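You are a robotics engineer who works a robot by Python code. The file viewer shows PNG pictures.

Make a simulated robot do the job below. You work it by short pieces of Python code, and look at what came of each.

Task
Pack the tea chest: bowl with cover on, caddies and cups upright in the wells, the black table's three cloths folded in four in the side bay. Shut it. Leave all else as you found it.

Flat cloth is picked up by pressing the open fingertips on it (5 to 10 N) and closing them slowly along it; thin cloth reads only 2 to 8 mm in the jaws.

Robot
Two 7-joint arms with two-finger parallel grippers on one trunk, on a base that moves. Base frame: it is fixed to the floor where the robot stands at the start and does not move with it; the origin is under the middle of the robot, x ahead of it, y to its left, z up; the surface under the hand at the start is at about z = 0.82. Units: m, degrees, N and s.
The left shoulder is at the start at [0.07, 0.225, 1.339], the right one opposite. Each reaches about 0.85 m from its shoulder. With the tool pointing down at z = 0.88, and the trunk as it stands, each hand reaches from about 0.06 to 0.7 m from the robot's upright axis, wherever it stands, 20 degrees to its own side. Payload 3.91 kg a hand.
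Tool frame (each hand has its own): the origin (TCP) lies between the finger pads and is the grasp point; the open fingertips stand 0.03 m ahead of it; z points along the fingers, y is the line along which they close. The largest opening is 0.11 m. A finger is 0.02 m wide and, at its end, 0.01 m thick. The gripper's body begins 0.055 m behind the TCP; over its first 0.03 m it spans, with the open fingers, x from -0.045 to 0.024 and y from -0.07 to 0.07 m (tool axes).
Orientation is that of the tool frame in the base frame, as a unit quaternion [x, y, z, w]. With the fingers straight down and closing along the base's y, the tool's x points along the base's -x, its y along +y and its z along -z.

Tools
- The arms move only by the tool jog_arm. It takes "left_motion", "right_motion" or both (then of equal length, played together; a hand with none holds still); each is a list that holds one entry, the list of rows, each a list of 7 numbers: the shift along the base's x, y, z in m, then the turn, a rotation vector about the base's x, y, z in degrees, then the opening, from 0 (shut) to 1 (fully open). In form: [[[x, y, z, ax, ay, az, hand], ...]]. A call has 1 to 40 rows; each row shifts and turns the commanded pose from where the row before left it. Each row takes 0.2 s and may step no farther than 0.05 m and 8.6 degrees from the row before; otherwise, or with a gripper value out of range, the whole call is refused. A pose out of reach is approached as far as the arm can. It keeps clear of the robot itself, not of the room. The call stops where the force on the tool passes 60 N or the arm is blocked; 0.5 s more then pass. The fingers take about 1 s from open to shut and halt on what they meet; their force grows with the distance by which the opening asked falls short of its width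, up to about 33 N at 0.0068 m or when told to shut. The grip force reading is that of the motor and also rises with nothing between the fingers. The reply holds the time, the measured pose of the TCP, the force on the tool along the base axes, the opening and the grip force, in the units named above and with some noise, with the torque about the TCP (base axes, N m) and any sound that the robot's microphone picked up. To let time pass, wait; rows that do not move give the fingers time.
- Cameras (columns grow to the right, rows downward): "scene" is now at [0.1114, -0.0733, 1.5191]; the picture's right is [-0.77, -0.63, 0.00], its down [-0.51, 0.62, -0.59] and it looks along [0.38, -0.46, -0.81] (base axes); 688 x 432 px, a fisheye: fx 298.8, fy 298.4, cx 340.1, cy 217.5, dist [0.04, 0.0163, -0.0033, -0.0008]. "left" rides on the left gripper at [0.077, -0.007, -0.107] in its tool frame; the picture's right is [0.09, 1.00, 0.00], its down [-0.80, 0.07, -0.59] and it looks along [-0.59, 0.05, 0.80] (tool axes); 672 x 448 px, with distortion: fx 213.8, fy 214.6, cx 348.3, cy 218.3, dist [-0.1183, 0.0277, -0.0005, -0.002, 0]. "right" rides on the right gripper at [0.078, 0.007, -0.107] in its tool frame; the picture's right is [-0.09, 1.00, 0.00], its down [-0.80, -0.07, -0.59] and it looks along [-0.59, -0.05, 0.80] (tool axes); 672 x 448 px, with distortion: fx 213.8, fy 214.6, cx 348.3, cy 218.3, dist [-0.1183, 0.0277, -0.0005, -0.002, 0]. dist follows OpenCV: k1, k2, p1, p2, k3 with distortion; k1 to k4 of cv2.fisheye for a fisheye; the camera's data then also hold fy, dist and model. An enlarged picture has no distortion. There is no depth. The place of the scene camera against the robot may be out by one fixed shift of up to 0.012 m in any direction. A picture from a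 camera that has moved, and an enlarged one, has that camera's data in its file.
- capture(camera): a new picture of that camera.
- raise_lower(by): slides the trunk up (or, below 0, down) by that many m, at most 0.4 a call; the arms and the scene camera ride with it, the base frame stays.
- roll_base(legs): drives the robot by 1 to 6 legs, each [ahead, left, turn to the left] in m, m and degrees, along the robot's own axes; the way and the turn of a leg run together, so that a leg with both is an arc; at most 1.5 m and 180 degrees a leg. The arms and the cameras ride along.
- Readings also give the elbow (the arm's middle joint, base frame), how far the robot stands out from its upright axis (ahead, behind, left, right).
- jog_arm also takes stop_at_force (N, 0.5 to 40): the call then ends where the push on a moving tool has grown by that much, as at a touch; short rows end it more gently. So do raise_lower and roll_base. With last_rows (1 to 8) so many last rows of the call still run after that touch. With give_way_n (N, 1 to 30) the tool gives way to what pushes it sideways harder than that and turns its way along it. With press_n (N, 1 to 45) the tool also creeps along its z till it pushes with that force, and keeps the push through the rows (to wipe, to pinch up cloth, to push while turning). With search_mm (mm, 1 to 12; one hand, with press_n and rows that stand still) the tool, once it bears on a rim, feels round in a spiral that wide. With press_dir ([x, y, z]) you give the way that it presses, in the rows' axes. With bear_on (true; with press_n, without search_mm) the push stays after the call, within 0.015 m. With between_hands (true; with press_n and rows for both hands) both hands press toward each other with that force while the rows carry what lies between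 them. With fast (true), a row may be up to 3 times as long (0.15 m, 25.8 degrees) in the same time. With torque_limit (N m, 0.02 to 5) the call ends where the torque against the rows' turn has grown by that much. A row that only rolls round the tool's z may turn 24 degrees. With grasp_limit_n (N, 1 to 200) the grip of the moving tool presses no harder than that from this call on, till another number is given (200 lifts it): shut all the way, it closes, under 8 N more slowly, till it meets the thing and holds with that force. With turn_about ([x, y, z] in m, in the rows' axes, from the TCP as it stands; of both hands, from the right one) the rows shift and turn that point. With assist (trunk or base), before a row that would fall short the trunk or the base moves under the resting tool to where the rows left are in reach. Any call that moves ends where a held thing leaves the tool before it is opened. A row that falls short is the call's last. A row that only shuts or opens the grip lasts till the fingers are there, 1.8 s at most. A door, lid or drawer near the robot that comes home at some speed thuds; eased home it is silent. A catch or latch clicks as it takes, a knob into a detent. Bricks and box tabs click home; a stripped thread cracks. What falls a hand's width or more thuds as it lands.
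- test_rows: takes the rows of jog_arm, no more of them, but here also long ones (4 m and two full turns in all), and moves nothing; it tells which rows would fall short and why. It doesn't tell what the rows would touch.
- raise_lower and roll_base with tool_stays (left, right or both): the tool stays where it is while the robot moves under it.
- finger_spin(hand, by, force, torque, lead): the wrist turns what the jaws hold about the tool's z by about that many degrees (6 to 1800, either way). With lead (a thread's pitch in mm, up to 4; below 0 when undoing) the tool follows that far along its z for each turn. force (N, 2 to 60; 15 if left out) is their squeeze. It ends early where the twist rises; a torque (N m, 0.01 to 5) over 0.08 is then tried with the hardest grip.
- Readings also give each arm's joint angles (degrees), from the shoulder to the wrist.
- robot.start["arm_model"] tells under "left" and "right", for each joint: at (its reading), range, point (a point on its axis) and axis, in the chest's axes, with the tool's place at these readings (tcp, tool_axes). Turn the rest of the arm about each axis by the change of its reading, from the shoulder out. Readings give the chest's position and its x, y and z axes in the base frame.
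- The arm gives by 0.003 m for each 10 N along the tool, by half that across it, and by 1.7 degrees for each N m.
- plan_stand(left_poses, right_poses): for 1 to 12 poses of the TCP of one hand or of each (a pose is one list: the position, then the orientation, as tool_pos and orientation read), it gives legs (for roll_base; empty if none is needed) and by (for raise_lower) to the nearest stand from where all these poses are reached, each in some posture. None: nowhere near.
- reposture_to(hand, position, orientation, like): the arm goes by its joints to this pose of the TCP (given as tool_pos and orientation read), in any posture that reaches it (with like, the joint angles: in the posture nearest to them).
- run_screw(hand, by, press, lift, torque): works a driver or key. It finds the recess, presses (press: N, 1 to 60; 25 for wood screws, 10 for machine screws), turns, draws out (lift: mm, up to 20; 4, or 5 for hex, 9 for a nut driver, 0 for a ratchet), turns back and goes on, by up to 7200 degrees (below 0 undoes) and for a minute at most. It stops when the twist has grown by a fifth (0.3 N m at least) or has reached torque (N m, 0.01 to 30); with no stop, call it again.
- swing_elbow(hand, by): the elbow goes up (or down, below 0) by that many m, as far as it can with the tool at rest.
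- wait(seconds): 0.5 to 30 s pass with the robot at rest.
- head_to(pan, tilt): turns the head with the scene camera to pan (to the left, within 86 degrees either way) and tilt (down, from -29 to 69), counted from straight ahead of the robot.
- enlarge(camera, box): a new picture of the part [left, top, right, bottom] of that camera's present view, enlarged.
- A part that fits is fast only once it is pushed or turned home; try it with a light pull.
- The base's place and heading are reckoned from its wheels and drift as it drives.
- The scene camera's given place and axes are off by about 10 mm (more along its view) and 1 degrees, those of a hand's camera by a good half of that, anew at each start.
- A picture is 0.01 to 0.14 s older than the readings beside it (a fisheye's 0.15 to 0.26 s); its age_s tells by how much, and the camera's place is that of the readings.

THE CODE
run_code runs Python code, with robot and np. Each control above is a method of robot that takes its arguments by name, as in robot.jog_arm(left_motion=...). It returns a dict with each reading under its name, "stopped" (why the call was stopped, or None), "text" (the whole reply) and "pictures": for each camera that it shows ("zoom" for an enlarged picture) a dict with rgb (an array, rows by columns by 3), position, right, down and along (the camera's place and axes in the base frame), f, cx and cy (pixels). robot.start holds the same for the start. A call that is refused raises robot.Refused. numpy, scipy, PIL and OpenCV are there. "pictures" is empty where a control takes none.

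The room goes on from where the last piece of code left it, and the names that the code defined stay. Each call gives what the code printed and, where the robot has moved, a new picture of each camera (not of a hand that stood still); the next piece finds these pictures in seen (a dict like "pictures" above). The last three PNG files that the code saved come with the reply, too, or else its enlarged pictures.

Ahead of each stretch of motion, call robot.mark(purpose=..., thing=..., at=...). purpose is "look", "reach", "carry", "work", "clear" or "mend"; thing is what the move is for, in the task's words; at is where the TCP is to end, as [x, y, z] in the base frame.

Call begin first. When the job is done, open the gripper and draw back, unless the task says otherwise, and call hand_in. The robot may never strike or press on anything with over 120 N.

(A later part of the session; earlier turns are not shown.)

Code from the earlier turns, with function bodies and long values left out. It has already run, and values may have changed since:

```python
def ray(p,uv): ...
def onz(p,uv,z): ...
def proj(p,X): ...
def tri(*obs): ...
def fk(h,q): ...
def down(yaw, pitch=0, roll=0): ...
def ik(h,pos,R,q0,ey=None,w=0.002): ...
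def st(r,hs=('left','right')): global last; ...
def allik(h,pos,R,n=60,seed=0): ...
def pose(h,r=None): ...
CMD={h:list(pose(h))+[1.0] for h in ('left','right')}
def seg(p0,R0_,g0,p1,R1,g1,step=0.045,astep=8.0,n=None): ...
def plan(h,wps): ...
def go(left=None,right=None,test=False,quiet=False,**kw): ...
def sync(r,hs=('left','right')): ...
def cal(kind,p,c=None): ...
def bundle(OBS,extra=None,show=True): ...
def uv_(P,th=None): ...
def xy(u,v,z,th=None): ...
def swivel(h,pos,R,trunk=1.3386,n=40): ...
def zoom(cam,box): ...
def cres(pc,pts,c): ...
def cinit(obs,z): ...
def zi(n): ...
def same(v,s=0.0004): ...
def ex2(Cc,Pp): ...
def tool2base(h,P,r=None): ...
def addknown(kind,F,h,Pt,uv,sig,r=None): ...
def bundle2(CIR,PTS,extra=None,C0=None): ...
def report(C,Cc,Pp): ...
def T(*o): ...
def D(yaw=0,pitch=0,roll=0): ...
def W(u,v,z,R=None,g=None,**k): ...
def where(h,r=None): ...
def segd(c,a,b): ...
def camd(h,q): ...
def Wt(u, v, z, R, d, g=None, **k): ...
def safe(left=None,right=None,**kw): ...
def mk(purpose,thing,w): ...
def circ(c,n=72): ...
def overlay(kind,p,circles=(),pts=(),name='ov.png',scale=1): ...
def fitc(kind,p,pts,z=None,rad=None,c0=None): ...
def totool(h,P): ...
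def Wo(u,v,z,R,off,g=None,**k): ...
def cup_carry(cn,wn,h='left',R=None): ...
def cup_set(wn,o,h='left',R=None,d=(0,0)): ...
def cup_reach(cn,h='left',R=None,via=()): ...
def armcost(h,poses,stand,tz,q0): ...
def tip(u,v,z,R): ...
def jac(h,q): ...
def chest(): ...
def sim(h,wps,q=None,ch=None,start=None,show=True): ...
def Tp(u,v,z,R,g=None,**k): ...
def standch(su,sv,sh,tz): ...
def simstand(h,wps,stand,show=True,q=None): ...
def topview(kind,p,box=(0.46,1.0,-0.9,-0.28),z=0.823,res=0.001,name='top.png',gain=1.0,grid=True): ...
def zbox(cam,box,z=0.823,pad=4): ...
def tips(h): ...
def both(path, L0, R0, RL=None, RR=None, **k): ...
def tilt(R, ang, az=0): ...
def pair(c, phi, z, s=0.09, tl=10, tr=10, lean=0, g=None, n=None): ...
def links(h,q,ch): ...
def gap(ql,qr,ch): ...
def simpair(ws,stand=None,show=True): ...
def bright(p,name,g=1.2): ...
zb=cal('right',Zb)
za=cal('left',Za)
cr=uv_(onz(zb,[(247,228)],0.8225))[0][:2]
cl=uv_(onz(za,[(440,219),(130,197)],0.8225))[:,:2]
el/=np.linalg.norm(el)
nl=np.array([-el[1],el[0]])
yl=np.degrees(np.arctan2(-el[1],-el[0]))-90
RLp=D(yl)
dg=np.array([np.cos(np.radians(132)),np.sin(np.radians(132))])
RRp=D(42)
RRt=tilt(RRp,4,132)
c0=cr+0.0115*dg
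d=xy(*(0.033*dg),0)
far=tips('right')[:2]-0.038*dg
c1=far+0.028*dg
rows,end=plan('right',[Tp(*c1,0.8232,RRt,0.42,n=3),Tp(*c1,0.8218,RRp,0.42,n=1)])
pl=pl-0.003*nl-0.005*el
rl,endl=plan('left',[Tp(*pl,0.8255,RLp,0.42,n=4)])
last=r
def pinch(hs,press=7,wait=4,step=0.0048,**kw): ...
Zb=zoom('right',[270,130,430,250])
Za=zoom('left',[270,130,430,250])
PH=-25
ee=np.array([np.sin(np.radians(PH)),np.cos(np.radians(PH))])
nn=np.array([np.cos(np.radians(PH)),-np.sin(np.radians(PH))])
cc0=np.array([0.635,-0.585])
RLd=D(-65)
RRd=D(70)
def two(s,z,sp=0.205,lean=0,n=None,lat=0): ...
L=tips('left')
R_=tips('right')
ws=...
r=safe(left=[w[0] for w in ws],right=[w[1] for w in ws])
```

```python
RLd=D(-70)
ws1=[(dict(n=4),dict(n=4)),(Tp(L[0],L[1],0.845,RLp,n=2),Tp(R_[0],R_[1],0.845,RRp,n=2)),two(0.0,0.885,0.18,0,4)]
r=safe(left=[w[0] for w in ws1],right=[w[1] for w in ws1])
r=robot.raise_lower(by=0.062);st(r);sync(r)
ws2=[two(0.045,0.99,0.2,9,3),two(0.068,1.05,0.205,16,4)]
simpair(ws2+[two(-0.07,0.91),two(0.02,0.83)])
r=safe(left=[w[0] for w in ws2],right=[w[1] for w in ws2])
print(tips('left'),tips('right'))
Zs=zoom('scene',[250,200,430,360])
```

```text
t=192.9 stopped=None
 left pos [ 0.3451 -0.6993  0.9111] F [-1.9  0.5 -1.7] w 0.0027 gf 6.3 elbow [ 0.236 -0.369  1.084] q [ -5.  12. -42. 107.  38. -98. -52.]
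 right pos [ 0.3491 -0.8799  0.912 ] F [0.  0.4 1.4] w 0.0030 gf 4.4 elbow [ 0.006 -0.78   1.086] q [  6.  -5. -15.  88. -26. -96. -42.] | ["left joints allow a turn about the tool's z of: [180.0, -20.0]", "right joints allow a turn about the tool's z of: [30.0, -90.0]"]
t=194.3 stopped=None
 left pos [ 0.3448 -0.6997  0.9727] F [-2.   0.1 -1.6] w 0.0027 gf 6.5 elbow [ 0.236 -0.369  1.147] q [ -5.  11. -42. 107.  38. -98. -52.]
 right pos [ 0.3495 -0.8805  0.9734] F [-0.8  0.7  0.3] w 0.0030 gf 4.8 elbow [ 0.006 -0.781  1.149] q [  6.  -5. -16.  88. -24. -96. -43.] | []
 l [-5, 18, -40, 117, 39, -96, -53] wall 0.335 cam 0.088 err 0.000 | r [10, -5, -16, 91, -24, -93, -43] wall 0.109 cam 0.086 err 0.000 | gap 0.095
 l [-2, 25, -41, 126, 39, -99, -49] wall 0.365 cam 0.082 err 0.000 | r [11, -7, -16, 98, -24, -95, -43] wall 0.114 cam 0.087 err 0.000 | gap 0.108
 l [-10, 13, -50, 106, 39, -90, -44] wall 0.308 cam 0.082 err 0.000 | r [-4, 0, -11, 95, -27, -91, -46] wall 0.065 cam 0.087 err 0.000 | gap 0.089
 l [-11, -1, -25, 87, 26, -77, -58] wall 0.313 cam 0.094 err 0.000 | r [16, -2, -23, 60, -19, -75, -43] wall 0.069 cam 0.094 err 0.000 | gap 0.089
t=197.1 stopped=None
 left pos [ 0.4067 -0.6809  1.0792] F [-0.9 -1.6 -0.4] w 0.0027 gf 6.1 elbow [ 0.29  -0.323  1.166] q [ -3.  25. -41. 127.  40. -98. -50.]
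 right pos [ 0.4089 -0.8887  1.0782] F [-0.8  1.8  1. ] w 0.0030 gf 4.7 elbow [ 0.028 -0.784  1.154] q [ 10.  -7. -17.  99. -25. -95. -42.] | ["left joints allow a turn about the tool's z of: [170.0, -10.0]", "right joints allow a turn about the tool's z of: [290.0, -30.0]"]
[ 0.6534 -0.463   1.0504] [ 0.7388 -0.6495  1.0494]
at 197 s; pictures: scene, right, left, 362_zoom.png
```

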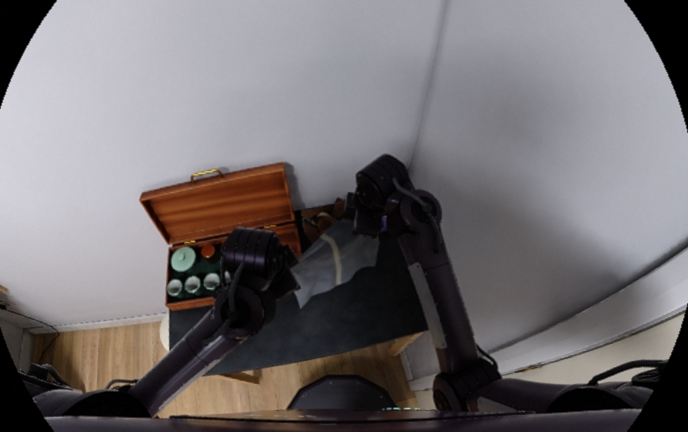

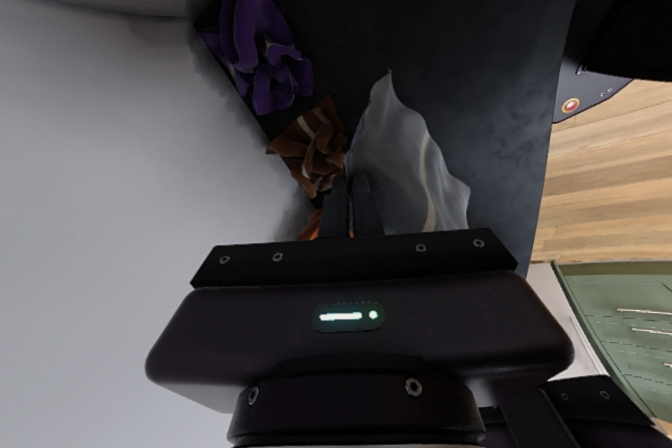

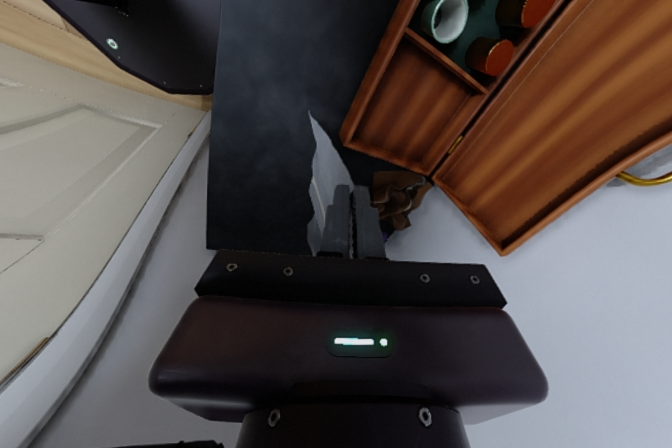

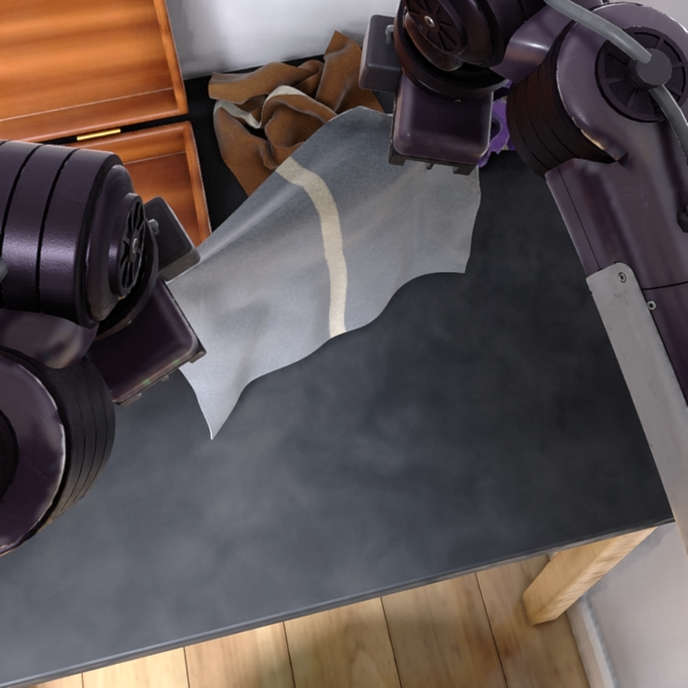

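```python
zs=cal('scene',Zs)
print(T((zs,(212,439)),(cal('left',seen['left']),(309,111))),T((zs,(465,273)),(cal('right',seen['right']),(391,69))),T((zs,(337,335)),(cal('right',seen['right']),(428,137))))
def sn(p): p=np.array(p)[:2]-cc0;return np.array([p@nn,p@ee]).round(4)
print(sn(tips('left')),sn(tips('right')))
```

```text
(array([ 0.6412, -0.4788,  0.8289]), [0.0033, 0.0033]) (array([ 0.7071, -0.6919,  0.8698]), [0.0011, 0.0011]) (array([ 0.6865, -0.585 ,  0.8548]), [0.0008, 0.0008])
[0.0682 0.1028] [ 0.0668 -0.1023]
at 197 s; pictures: none, as the robot has not moved
```

```python
sync(last)
ws=[two(0.062,1.03,0.205,14,1),two(0.0,0.97,0.207,7,4),two(-0.07,0.903,0.207,0,5)]
for a,b in ws: b['p']=b['p']-[0,0,0.006]
mk('work','grey cloth',ws[-1][0])
r=safe(left=[w[0] for w in ws],right=[w[1] for w in ws])
print(sn(tips('left')),sn(tips('right')))
Zs=zbox('scene',(0.48,0.80,-0.75,-0.40));topview('scene',Zs,name='a.png',res=0.0005,box=(0.48,0.80,-0.75,-0.40))
Ln=robot.capture(camera='left')['pictures']['left'];Rn=robot.capture(camera='right')['pictures']['right']
topview('left',Ln,name='b.png',res=0.0005,box=(0.48,0.80,-0.75,-0.40),gain=1.3);topview('right',Rn,name='c.png',res=0.0005,box=(0.48,0.80,-0.75,-0.40),gain=1.3)
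```

```text
t=200.7 stopped=None
 left pos [ 0.2746 -0.6894  0.9334] F [-0.7 -0.5 -0.1] w 0.0027 gf 6.3 elbow [ 0.213 -0.347  1.15 ] q [-11.  12. -49. 106.  38. -89. -44.]
 right pos [ 0.281  -0.8955  0.9277] F [2.5 1.4 0.3] w 0.0030 gf 4.6 elbow [-0.054 -0.776  1.142] q [ -3.   1. -12.  93. -27. -89. -45.] | ["left joints allow a turn about the tool's z of: [220.0, -250.0]", "right joints allow a turn about the tool's z of: [230.0, -180.0]"]
[-0.0706  0.1027] [-0.0693 -0.1036]
at 201 s; pictures: scene, right, left, a.png, b.png, c.png
```

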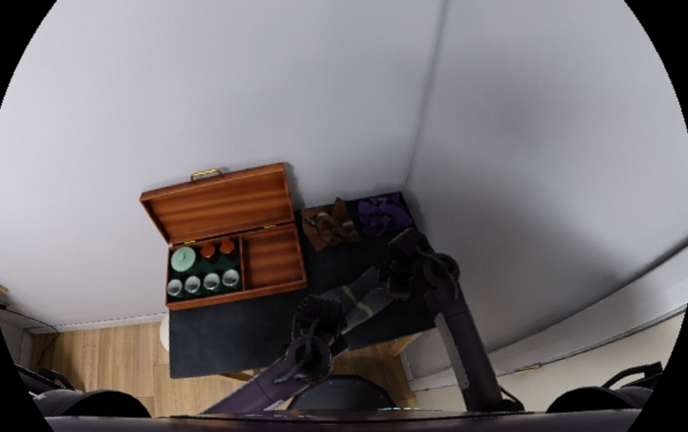

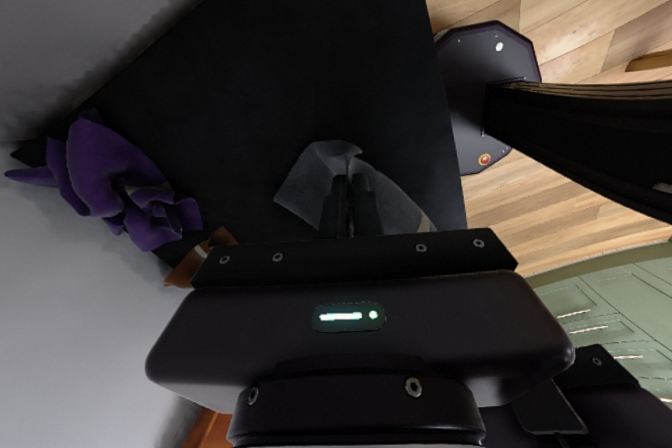

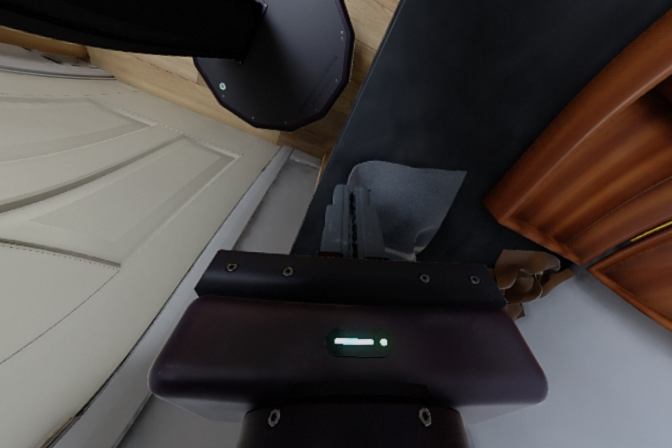

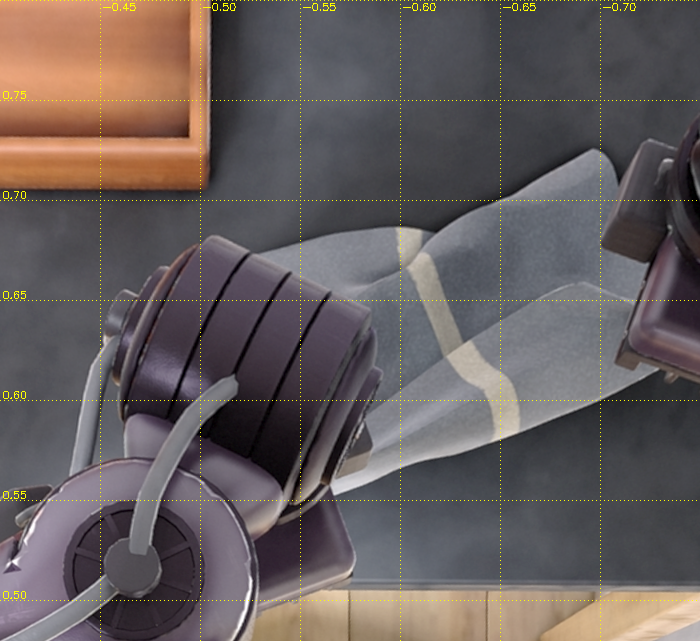

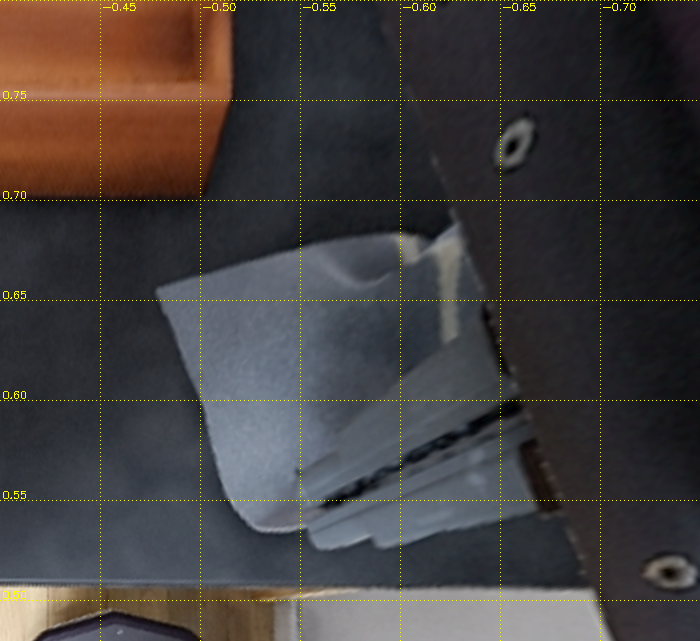

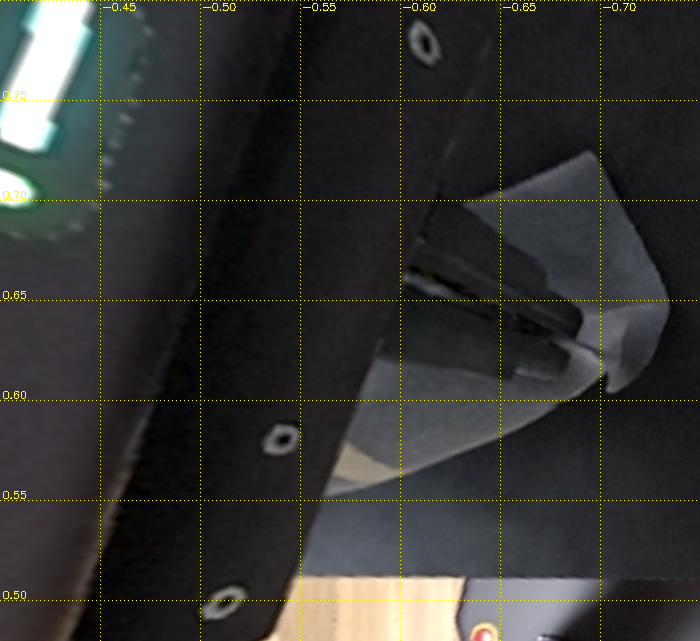

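```python
sync(last)
def SL(s,lat,z,R,g=None,**k): return Tp(*(cc0+s*nn+lat*ee),z,R,g,**k)
RLd=D(-69);RRd=D(68)
Lw=[SL(-0.045,0.099,0.892,RLd,n=2),SL(-0.015,0.094,0.869,RLd,n=2),SL(0.002,0.09,0.846,RLd,n=2),SL(0.006,0.089,0.829,RLd,n=2)]
Rw=[SL(-0.05,-0.104,0.888,RRd,n=2),SL(-0.024,-0.105,0.866,RRd,n=2),SL(-0.009,-0.106,0.845,RRd,n=2),SL(-0.005,-0.106,0.829,RRd,n=2)]
mk('work','grey cloth',Lw[-1])
r=safe(left=Lw,right=Rw)
Zb=zoom('right',[240,100,460,250]);bright(Zb,'b.png',1.4)
Za=zoom('left',[240,110,460,260]);bright(Za,'a.png',1.0)
Zs=zbox('scene',(0.48,0.80,-0.75,-0.40));topview('scene',Zs,name='c.png',res=0.0005,box=(0.48,0.80,-0.75,-0.40))
```

```text
t=202.8 stopped=None
 left pos [ 0.3508 -0.7015  0.8586] F [-0.5  1.2  1.2] w 0.0027 gf 6.2 elbow [ 0.177 -0.407  1.145] q [-11.  -2. -28.  87.  30. -76. -58.]
 right pos [ 0.3446 -0.8969  0.859 ] F [-0.6  0.9  1.9] w 0.0027 gf 4.5 elbow [ 0.01  -0.816  1.152] q [ 11.   1. -22.  67. -20. -76. -41.] | ["left joints allow a turn about the tool's z of: [290.0, -30.0]", "right joints allow a turn about the tool's z of: [80.0, -250.0]"]
at 203 s; pictures: scene, right, left, b.png, a.png, c.png
```

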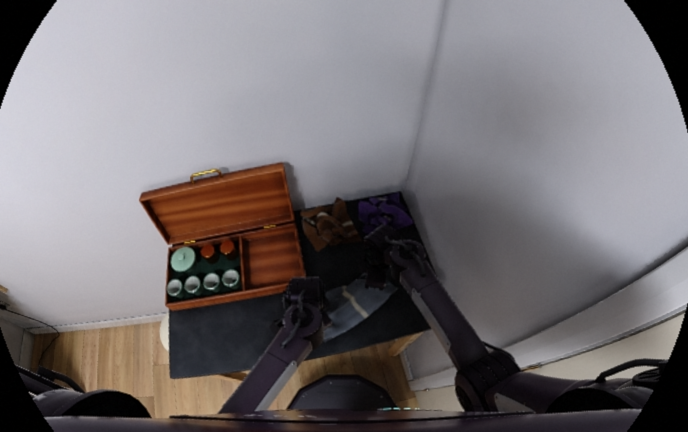

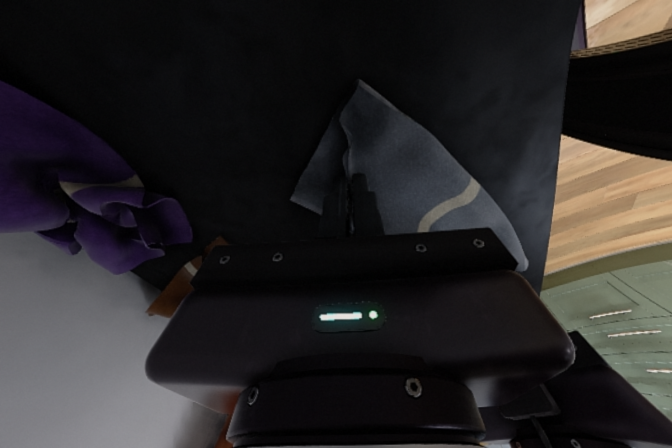

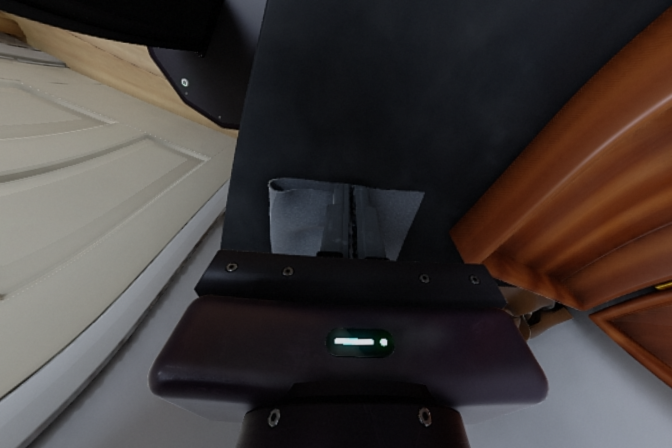

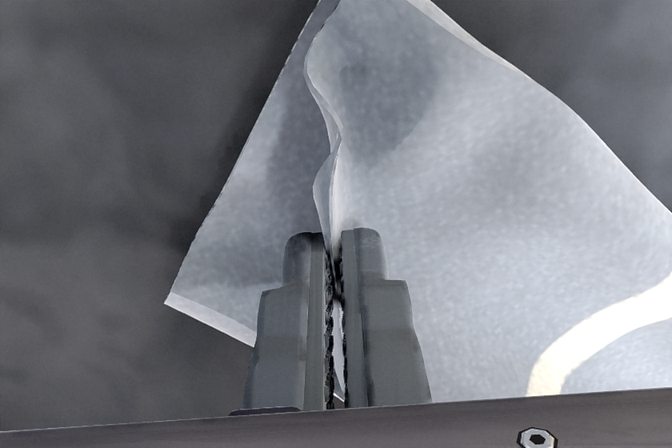

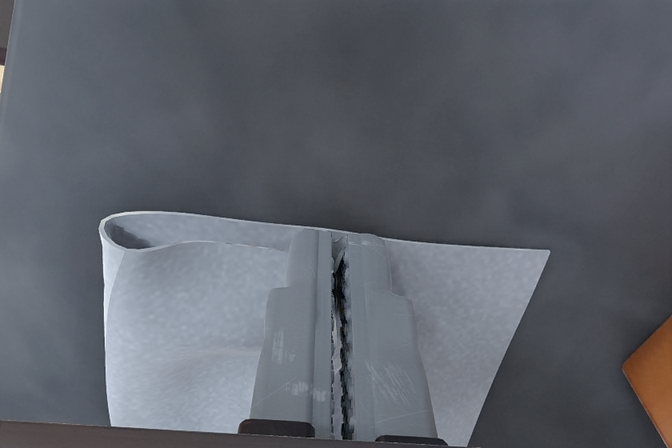

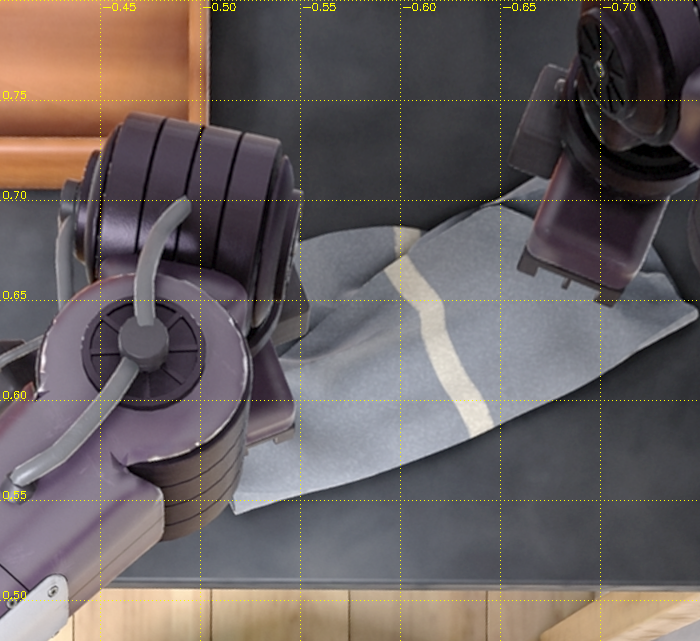

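```python
Zb=zoom('right',[280,170,340,225]);bright(Zb,'b.png',1.3)
Zb2=zoom('right',[320,70,400,150]);bright(Zb2,'a.png',1.3)
Zs2=zoom('scene',[330,255,405,330]);bright(Zs2,'c.png',1.0)
rr=cal('right',seen['right'])
print(uv_(onz(rr,[(291,199),(359,80),(322,212)],0.824)))
```

```text
[[ 0.725  -0.6929  0.824 ]
 [ 0.6387 -0.7436  0.824 ]
 [ 0.709  -0.6701  0.824 ]]
at 203 s; pictures: b.png, a.png, c.png
```

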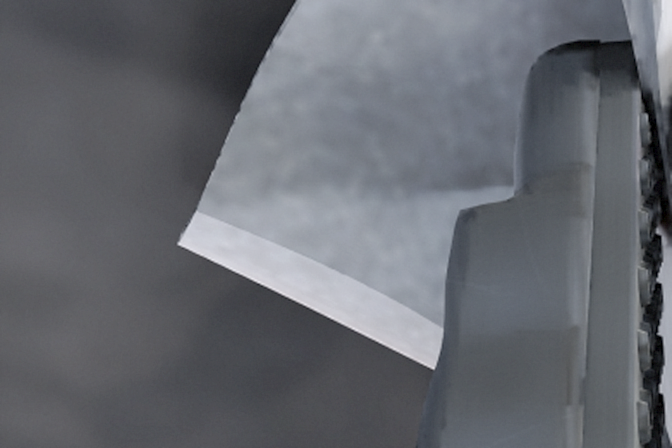

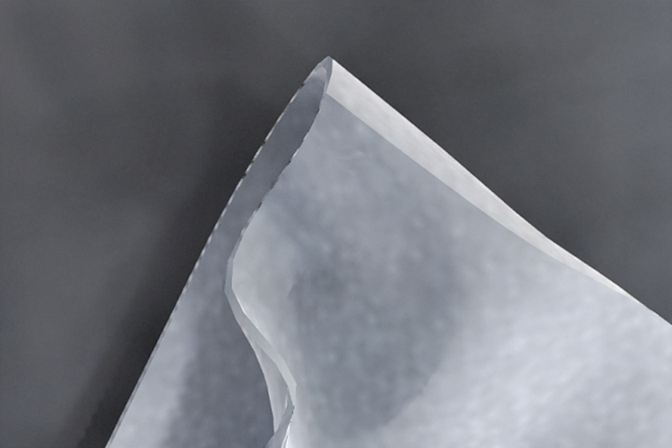

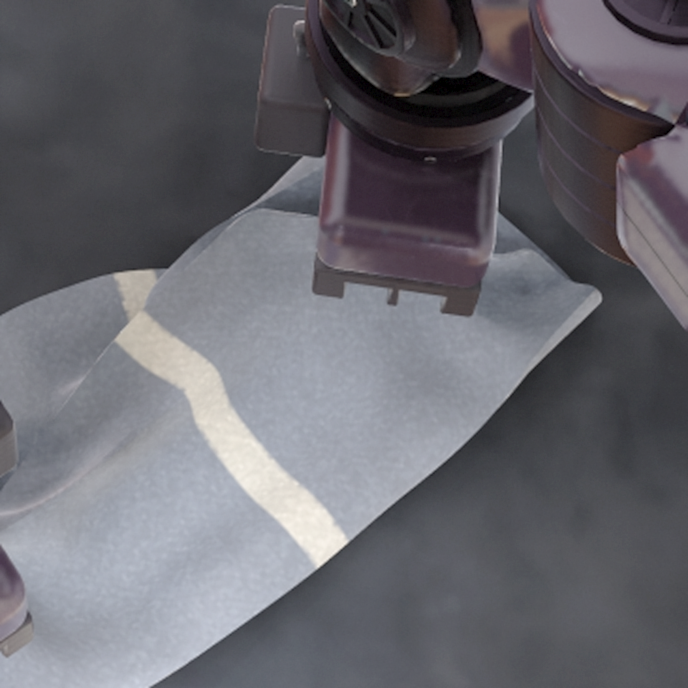

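```python
def hands(c,phi,z,sp,lean=0,n=None,yl=-90,yr=45,dz=0,g=None):
    e=np.array([np.sin(np.radians(phi)),np.cos(np.radians(phi))]);k={} if n is None else dict(n=n)
    c=np.array(c,float)
    return Tp(*(c+e*sp/2),z,tilt(D(yl-phi),lean,-15),g,**k),Tp(*(c-e*sp/2),z+dz,tilt(D(yr-phi),lean,5),g,**k)
def run(ws,**kw): return safe(left=[w[0] for w in ws],right=[w[1] for w in ws],**kw)
sync(last)
up=[hands((0.622,-0.60),-23,0.88,0.195,0,3,yl=-93),hands((0.64,-0.60),-21,0.96,0.2,7,3,yl=-93),hands((0.70,-0.62),-14,1.035,0.202,14,3),hands((0.765,-0.638),-8,1.058,0.202,16,3)]
dn=[hands((0.757,-0.638),-8,1.025,0.202,14,2),hands((0.69,-0.632),-12,0.995,0.202,11,4),hands((0.63,-0.622),-18,0.953,0.202,6,4,yl=-92),hands((0.572,-0.614),-24,0.903,0.202,0,4,yl=-94)]
simpair(up+dn)
mk('mend','grey cloth',up[-1][0])
r=run(up)
Zs=zoom('scene',[270,190,450,350])
```

```text
l [-10, 4, -37, 97, 36, -85, -55] wall 0.320 cam 0.103 err 0.000 | r [6, 0, -16, 80, -24, -85, -42] wall 0.084 cam 0.095 err 0.000 | gap 0.079
 l [-5, 15, -45, 112, 39, -93, -50] wall 0.322 cam 0.092 err 0.000 | r [3, -2, -12, 96, -26, -92, -42] wall 0.080 cam 0.089 err 0.000 | gap 0.093
 l [6, 15, -44, 114, 36, -99, -52] wall 0.322 cam 0.086 err 0.000 | r [8, -6, -7, 100, -24, -96, -42] wall 0.059 cam 0.086 err 0.000 | gap 0.104
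 l [14, 7, -35, 104, 31, -99, -63] wall 0.308 cam 0.088 err 0.000 | r [18, -7, -4, 91, -21, -94, -41] wall 0.043 cam 0.085 err 0.000 | gap 0.107
 l [11, 5, -34, 100, 31, -96, -64] wall 0.306 cam 0.100 err 0.000 | r [17, -5, -5, 88, -21, -92, -40] wall 0.043 cam 0.086 err 0.000 | gap 0.104
 l [4, 11, -42, 107, 35, -96, -56] wall 0.306 cam 0.095 err 0.000 | r [7, -4, -6, 96, -23, -93, -41] wall 0.045 cam 0.088 err 0.000 | gap 0.100
 l [-3, 13, -48, 108, 39, -93, -50] wall 0.308 cam 0.091 err 0.000 | r [0, -2, -8, 97, -26, -92, -43] wall 0.050 cam 0.088 err 0.000 | gap 0.094
 l [-10, 11, -50, 105, 42, -89, -48] wall 0.308 cam 0.091 err 0.000 | r [-4, 1, -11, 94, -27, -90, -44] wall 0.059 cam 0.090 err 0.000 | gap 0.086
t=206.3 stopped=None
 left pos [ 0.4673 -0.7887  1.0855] F [-1.6  1.5  0.7] w 0.0027 gf 6.0 elbow [ 0.295 -0.443  1.153] q [ 12.   6. -33. 105.  26. -98. -60.]
 right pos [ 0.4121 -0.9868  1.0865] F [-0.3  0.9  1.3] w 0.0030 gf 5.1 elbow [ 0.057 -0.809  1.165] q [ 18.  -7.  -5.  92. -21. -94. -40.] | ["left joints allow a turn about the tool's z of: [160.0, -30.0]", "right joints allow a turn about the tool's z of: [290.0, -180.0]"]
at 207 s; pictures: scene, right, left, 383_zoom.png
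```

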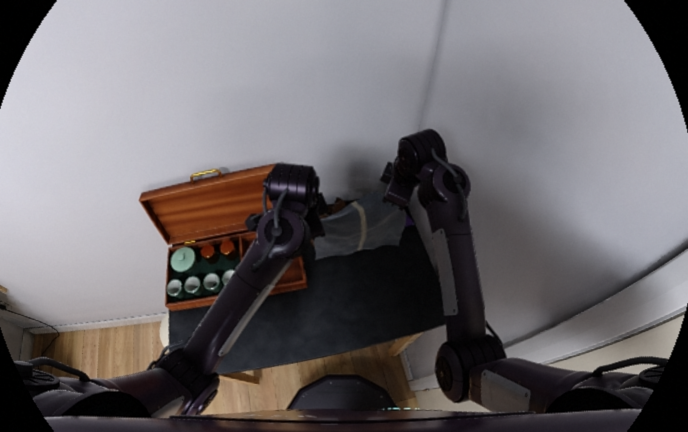

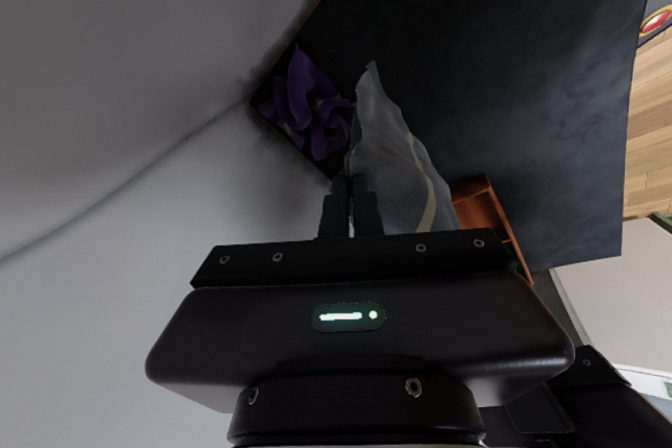

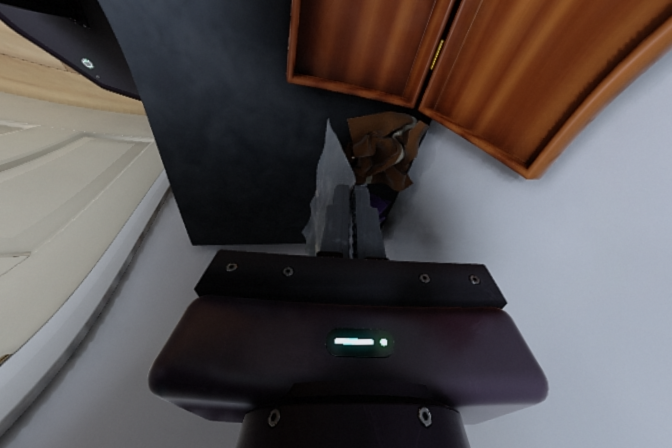

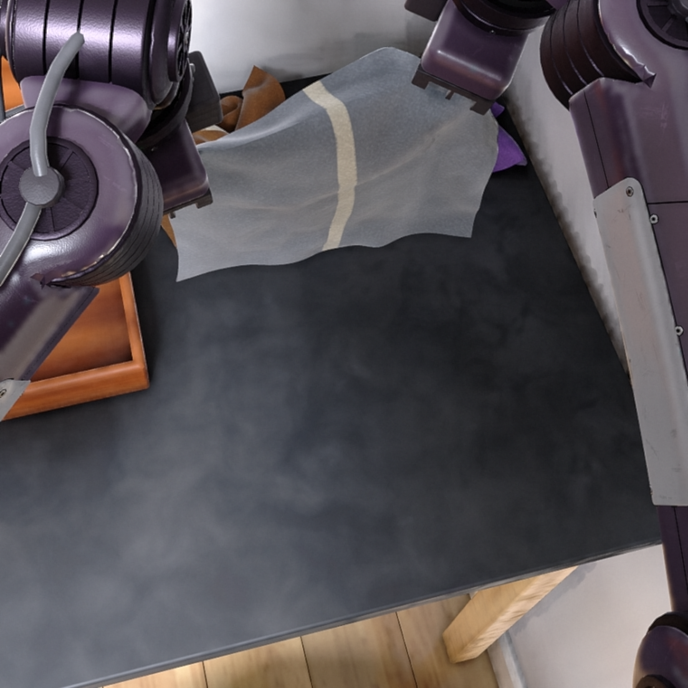

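```python
zs=cal('scene',Zs)
Za=zoom('left',[290,100,390,200]);Zb=zoom('right',[320,45,440,165]);bright(Za,'a.png',1.2);bright(Zb,'b.png',1.3)
print(T((zs,(177,282)),(cal('left',seen['left']),(328,118))),T((zs,(471,237)),(cal('right',seen['right']),(373,60))),T((zs,(330,249)),(cal('right',seen['right']),(411,134))))
print(tips('left'),tips('right'))
```

```text
(array([ 0.7667, -0.5405,  0.8691]), [0.0006, 0.0006]) (array([ 0.7515, -0.7793,  0.8698]), [0.0004, 0.0004]) (array([ 0.7687, -0.6664,  0.8665]), [0.0, 0.0])
[ 0.7519 -0.538   1.0567] [ 0.781  -0.7386  1.0577]
at 207 s; pictures: a.png, b.png
```

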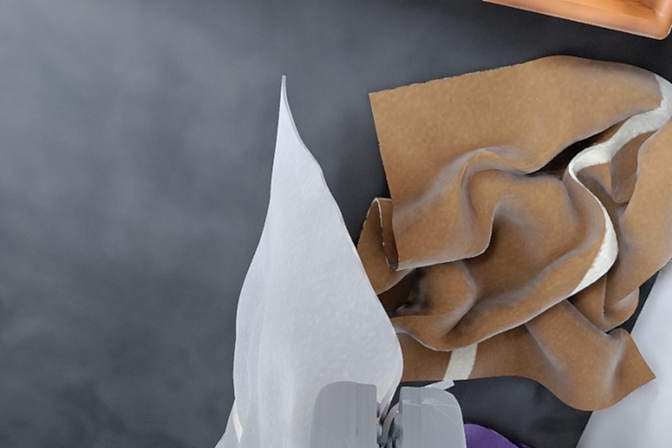

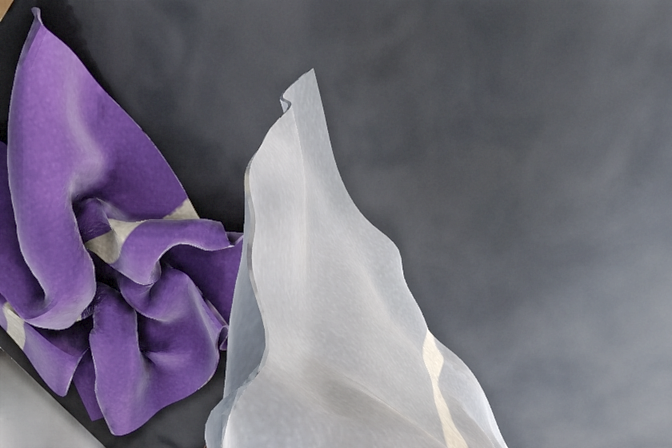

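```python
sync(last)
dn=[hands((0.765,-0.638),-8,1.016,0.202,13,2),hands((0.725,-0.635),-10,0.995,0.202,11,3),hands((0.67,-0.63),-14,0.978,0.202,9,4),hands((0.62,-0.622),-19,0.943,0.202,5,4,yl=-92),hands((0.575,-0.614),-24,0.897,0.202,0,4,yl=-94)]
mk('work','grey cloth',dn[-1][0])
r=run(dn)
def views(box=(0.48,0.80,-0.80,-0.40),res=0.0005,z=0.823):
    global Zs,Ln,Rn
    Zs=zbox('scene',box);topview('scene',Zs,name='a.png',res=res,box=box,z=z)
    Ln=robot.capture(camera='left')['pictures']['left'];Rn=robot.capture(camera='right')['pictures']['right']
    topview('left',Ln,name='b.png',res=res,box=box,gain=1.3,z=z);topview('right',Rn,name='c.png',res=res,box=box,gain=1.3,z=z)
views()
```

```text
t=211.7 stopped=None
 left pos [ 0.2799 -0.6916  0.9276] F [-0.4  0.4  1.2] w 0.0027 gf 5.5 elbow [ 0.209 -0.351  1.149] q [-11.  11. -48. 104.  38. -88. -45.]
 right pos [ 0.2807 -0.8924  0.9277] F [ 1.2 -0.1  0.9] w 0.0027 gf 4.4 elbow [-0.055 -0.775  1.142] q [ -4.   1. -12.  93. -28. -89. -42.] | ["left joints allow a turn about the tool's z of: [220.0, -260.0]", "right joints allow a turn about the tool's z of: [240.0, -180.0]"]
at 212 s; pictures: scene, right, left, a.png, b.png, c.png
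```

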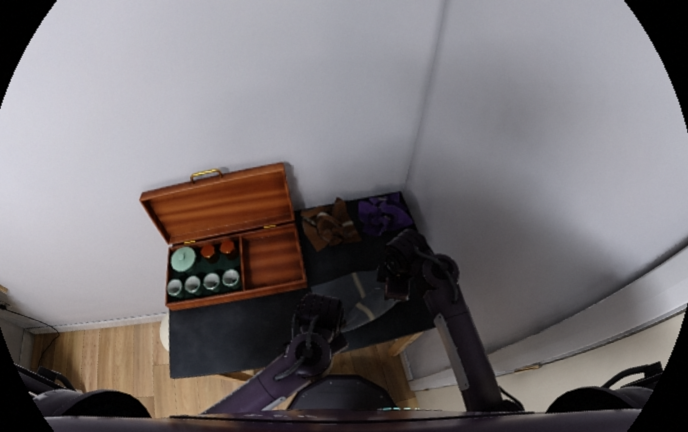

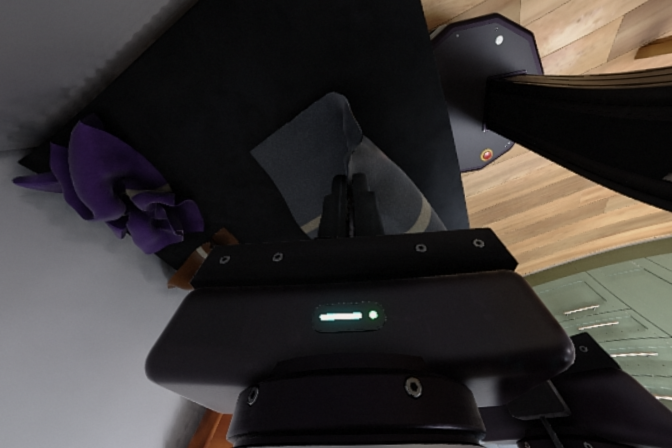

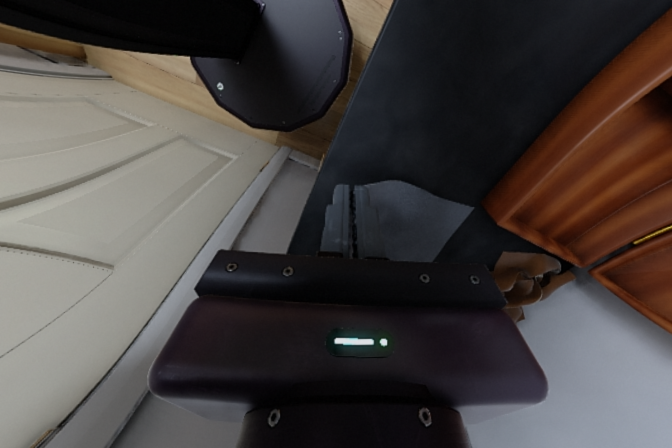

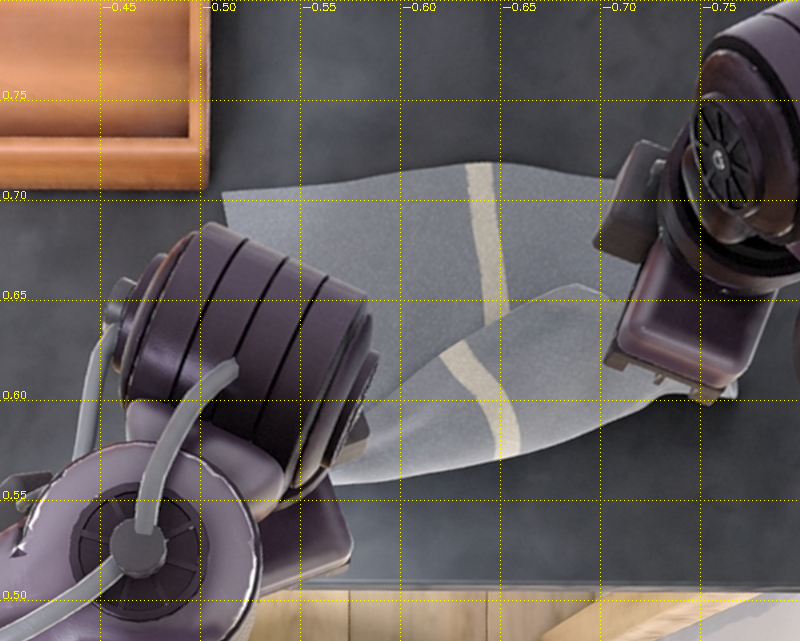

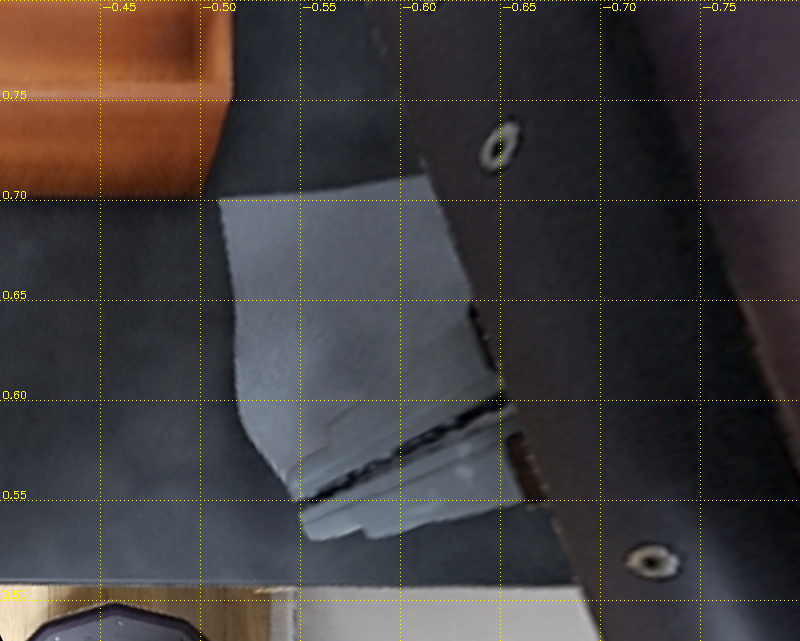

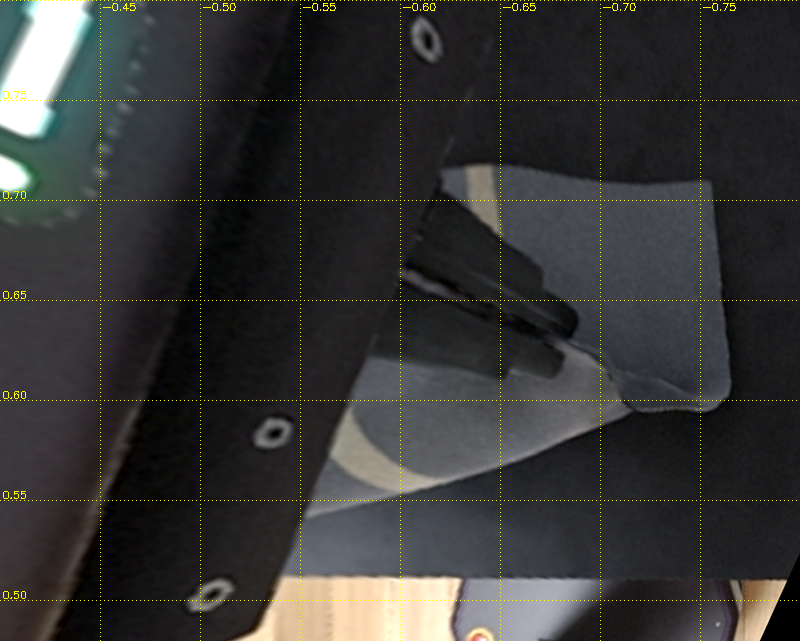

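```python
print(chest()[0],uv_(chest()[0]))
for c,phi in (((0.645,-0.636),86),((0.62,-0.59),80)):
  for tl,tr in ((3,18),(8,12)):
    print(c,phi,tl,tr)
    simpair([pair(c,0,0.85,s=0.2,tl=0,tr=0),pair(c,45,0.86,s=0.15,tl=tl/2,tr=tr/2),pair(c,phi,0.86,tl=tl,tr=tr),pair(c,phi,0.823,tl=tl,tr=tr),pair(c,phi,0.94,tl=tl,tr=tr),pair((0.63,-0.55),40,0.945),pair((0.64,-0.47),0,0.945)])
```

```text
[ 0.0289 -0.5529  1.4426] [[ 0.2478 -0.4951  1.4426]]
(0.645, -0.636) 86 3 18
 l [-1, -3, -29, 81, 18, -81, -66] wall 0.294 cam 0.097 err 0.000 | r [6, 5, -12, 76, -36, -79, -56] wall 0.031 cam 0.095 err 0.000 | gap 0.084
 l [12, -7, -25, 67, -5, -81, -90] wall 0.246 cam 0.110 err 0.000 | r [-13, -1, -9, 94, -18, -75, -33] wall 0.033 cam 0.100 err 0.000 | gap 0.070
 l [21, -10, -29, 54, -22, -79, -110] wall 0.183 cam 0.113 err 0.000 | r [-17, 2, -28, 96, 18, -61, -9] wall 0.096 cam 0.100 err 0.000 | gap 0.031
 l [25, -11, -31, 43, -19, -71, -112] wall 0.183 cam 0.114 err 0.000 | r [-16, 0, -25, 89, 15, -55, -8] wall 0.118 cam 0.108 err 0.000 | gap 0.031
 l [17, -12, -23, 71, -27, -94, -110] wall 0.183 cam 0.114 err 0.000 | r [-15, 8, -35, 110, 27, -74, -10] wall 0.082 cam 0.096 err 0.000 | gap 0.031
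 l [-4, -11, -7, 97, -15, -99, -95] wall 0.192 cam 0.113 err 0.000 | r [-10, -1, -29, 104, 1, -88, -37] wall 0.084 cam 0.090 err 0.000 | gap 0.029
 l [-18, -11, 1, 112, -2, -93, -79] wall 0.339 cam 0.110 err 0.000 | r [1, -12, -28, 88, -16, -92, -60] wall 0.126 cam 0.091 err 0.000 | gap 0.029
(0.645, -0.636) 86 8 12
 l [-1, -3, -29, 81, 18, -81, -66] wall 0.294 cam 0.097 err 0.000 | r [6, 5, -12, 76, -36, -79, -56] wall 0.031 cam 0.095 err 0.000 | gap 0.084
 l [12, -8, -21, 67, -7, -81, -92] wall 0.249 cam 0.110 err 0.000 | r [-11, 1, -12, 93, -15, -78, -31] wall 0.033 cam 0.097 err 0.000 | gap 0.069
 l [24, -13, -23, 49, -24, -81, -113] wall 0.183 cam 0.114 err 0.000 | r [-12, 3, -29, 94, 16, -69, -4] wall 0.101 cam 0.097 err 0.000 | gap 0.029
 l [28, -13, -25, 36, -20, -72, -115] wall 0.183 cam 0.114 err 0.000 | r [-12, 1, -27, 87, 14, -63, -4] wall 0.106 cam 0.102 err 0.000 | gap 0.029
 l [19, -15, -17, 66, -29, -96, -112] wall 0.183 cam 0.114 err 0.000 | r [-11, 9, -35, 108, 21, -83, -3] wall 0.075 cam 0.085 err 0.000 | gap 0.029
 l [-4, -11, -6, 97, -17, -99, -94] wall 0.193 cam 0.113 err 0.000 | r [-10, -1, -28, 104, -3, -88, -33] wall 0.078 cam 0.085 err 0.000 | gap 0.029
 l [-18, -11, 2, 112, -4, -93, -77] wall 0.339 cam 0.110 err 0.000 | r [1, -12, -27, 87, -20, -92, -56] wall 0.126 cam 0.089 err 0.000 | gap 0.029
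(0.62, -0.59) 80 3 18
 l [-9, 1, -26, 90, 18, -81, -69] wall 0.314 cam 0.098 err 0.000 | r [2, 5, -19, 81, -34, -80, -52] wall 0.071 cam 0.094 err 0.000 | gap 0.084
 l [3, -2, -23, 79, -5, -83, -94] wall 0.292 cam 0.111 err 0.000 | r [-16, 3, -19, 98, -13, -74, -27] wall 0.074 cam 0.099 err 0.000 | gap 0.070
 l [10, -5, -26, 71, -20, -83, -111] wall 0.234 cam 0.114 err 0.000 | r [-18, 6, -36, 98, 19, -61, -7] wall 0.097 cam 0.100 err 0.000 | gap 0.031
 l [12, -4, -28, 62, -18, -76, -111] wall 0.234 cam 0.114 err 0.000 | r [-17, 3, -34, 90, 16, -55, -6] wall 0.102 cam 0.108 err 0.000 | gap 0.031
 l [7, -8, -22, 85, -22, -97, -111] wall 0.234 cam 0.114 err 0.000 | r [-15, 12, -44, 112, 29, -74, -8] wall 0.064 cam 0.096 err 0.000 | gap 0.031
 l [-4, -10, -8, 97, -10, -98, -98] wall 0.242 cam 0.113 err 0.000 | r [-10, -1, -29, 105, 1, -88, -37] wall 0.069 cam 0.090 err 0.000 | gap 0.029
 l [-18, -10, -1, 112, 3, -93, -82] wall 0.339 cam 0.111 err 0.000 | r [1, -12, -28, 88, -16, -92, -60] wall 0.126 cam 0.091 err 0.000 | gap 0.029
(0.62, -0.59) 80 8 12
 l [-9, 1, -26, 90, 18, -81, -69] wall 0.314 cam 0.098 err 0.000 | r [2, 5, -19, 81, -34, -80, -52] wall 0.071 cam 0.094 err 0.000 | gap 0.084
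 l [3, -4, -19, 78, -7, -83, -96] wall 0.295 cam 0.111 err 0.000 | r [-14, 4, -22, 96, -11, -77, -25] wall 0.074 cam 0.096 err 0.000 | gap 0.069
 l [11, -8, -19, 67, -22, -86, -114] wall 0.236 cam 0.114 err 0.000 | r [-13, 6, -38, 96, 17, -69, -2] wall 0.090 cam 0.096 err 0.000 | gap 0.029
 l [14, -7, -21, 58, -20, -79, -114] wall 0.236 cam 0.114 err 0.000 | r [-13, 4, -36, 88, 14, -63, -2] wall 0.094 cam 0.102 err 0.000 | gap 0.029
 l [8, -12, -16, 82, -25, -100, -114] wall 0.236 cam 0.114 err 0.000 | r [-10, 12, -43, 110, 22, -82, -1] wall 0.061 cam 0.086 err 0.000 | gap 0.029
 l [-4, -11, -8, 97, -12, -98, -97] wall 0.243 cam 0.113 err 0.000 | r [-11, -1, -28, 104, -3, -88, -33] wall 0.067 cam 0.085 err 0.000 | gap 0.029
 l [-18, -10, 0, 112, 1, -93, -81] wall 0.339 cam 0.111 err 0.000 | r [1, -12, -27, 87, -20, -92, -57] wall 0.126 cam 0.089 err 0.000 | gap 0.029
at 212 s; pictures: none, as the robot has not moved
```

```python
sync(last)
RLd=D(-86);RRd=D(49)
Lw=[Tp(0.555,-0.524,0.878,D(-76),n=2),Tp(0.60,-0.524,0.877,D(-83),n=3),Tp(0.63,-0.523,0.853,RLd,n=2),Tp(0.6437,-0.522,0.829,RLd,n=2)]
Rw=[Tp(0.607,-0.716,0.884,D(59),n=2),Tp(0.628,-0.721,0.876,D(52),n=3),Tp(0.647,-0.721,0.852,RRd,n=2),Tp(0.655,-0.720,0.829,RRd,n=2)]
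mk('work','grey cloth',Lw[-1])
r=safe(left=Lw,right=Rw)
Zb=zoom('right',[240,100,460,250]);bright(Zb,'b.png',1.4)
Za=zoom('left',[240,110,460,260]);bright(Za,'a.png',1.0)
Zs=zbox('scene',(0.48,0.80,-0.80,-0.40));topview('scene',Zs,name='c.png',res=0.0005,box=(0.48,0.80,-0.80,-0.40))
```

```text
t=214.8 stopped=None
 left pos [ 0.3807 -0.7361  0.8596] F [-2.3  0.6  1.5] w 0.0027 gf 6.3 elbow [ 0.205 -0.436  1.144] q [ -3.  -3. -26.  80.  20. -77. -67.]
 right pos [ 0.3126 -0.9222  0.8592] F [ 0.8 -0.5  1.8] w 0.0030 gf 5.0 elbow [-0.014 -0.806  1.147] q [  6.   2. -15.  72. -16. -78. -32.] | ["left joints allow a turn about the tool's z of: [270.0, -30.0]", "right joints allow a turn about the tool's z of: [90.0, -270.0]"]
at 215 s; pictures: scene, right, left, b.png, a.png, c.png
```

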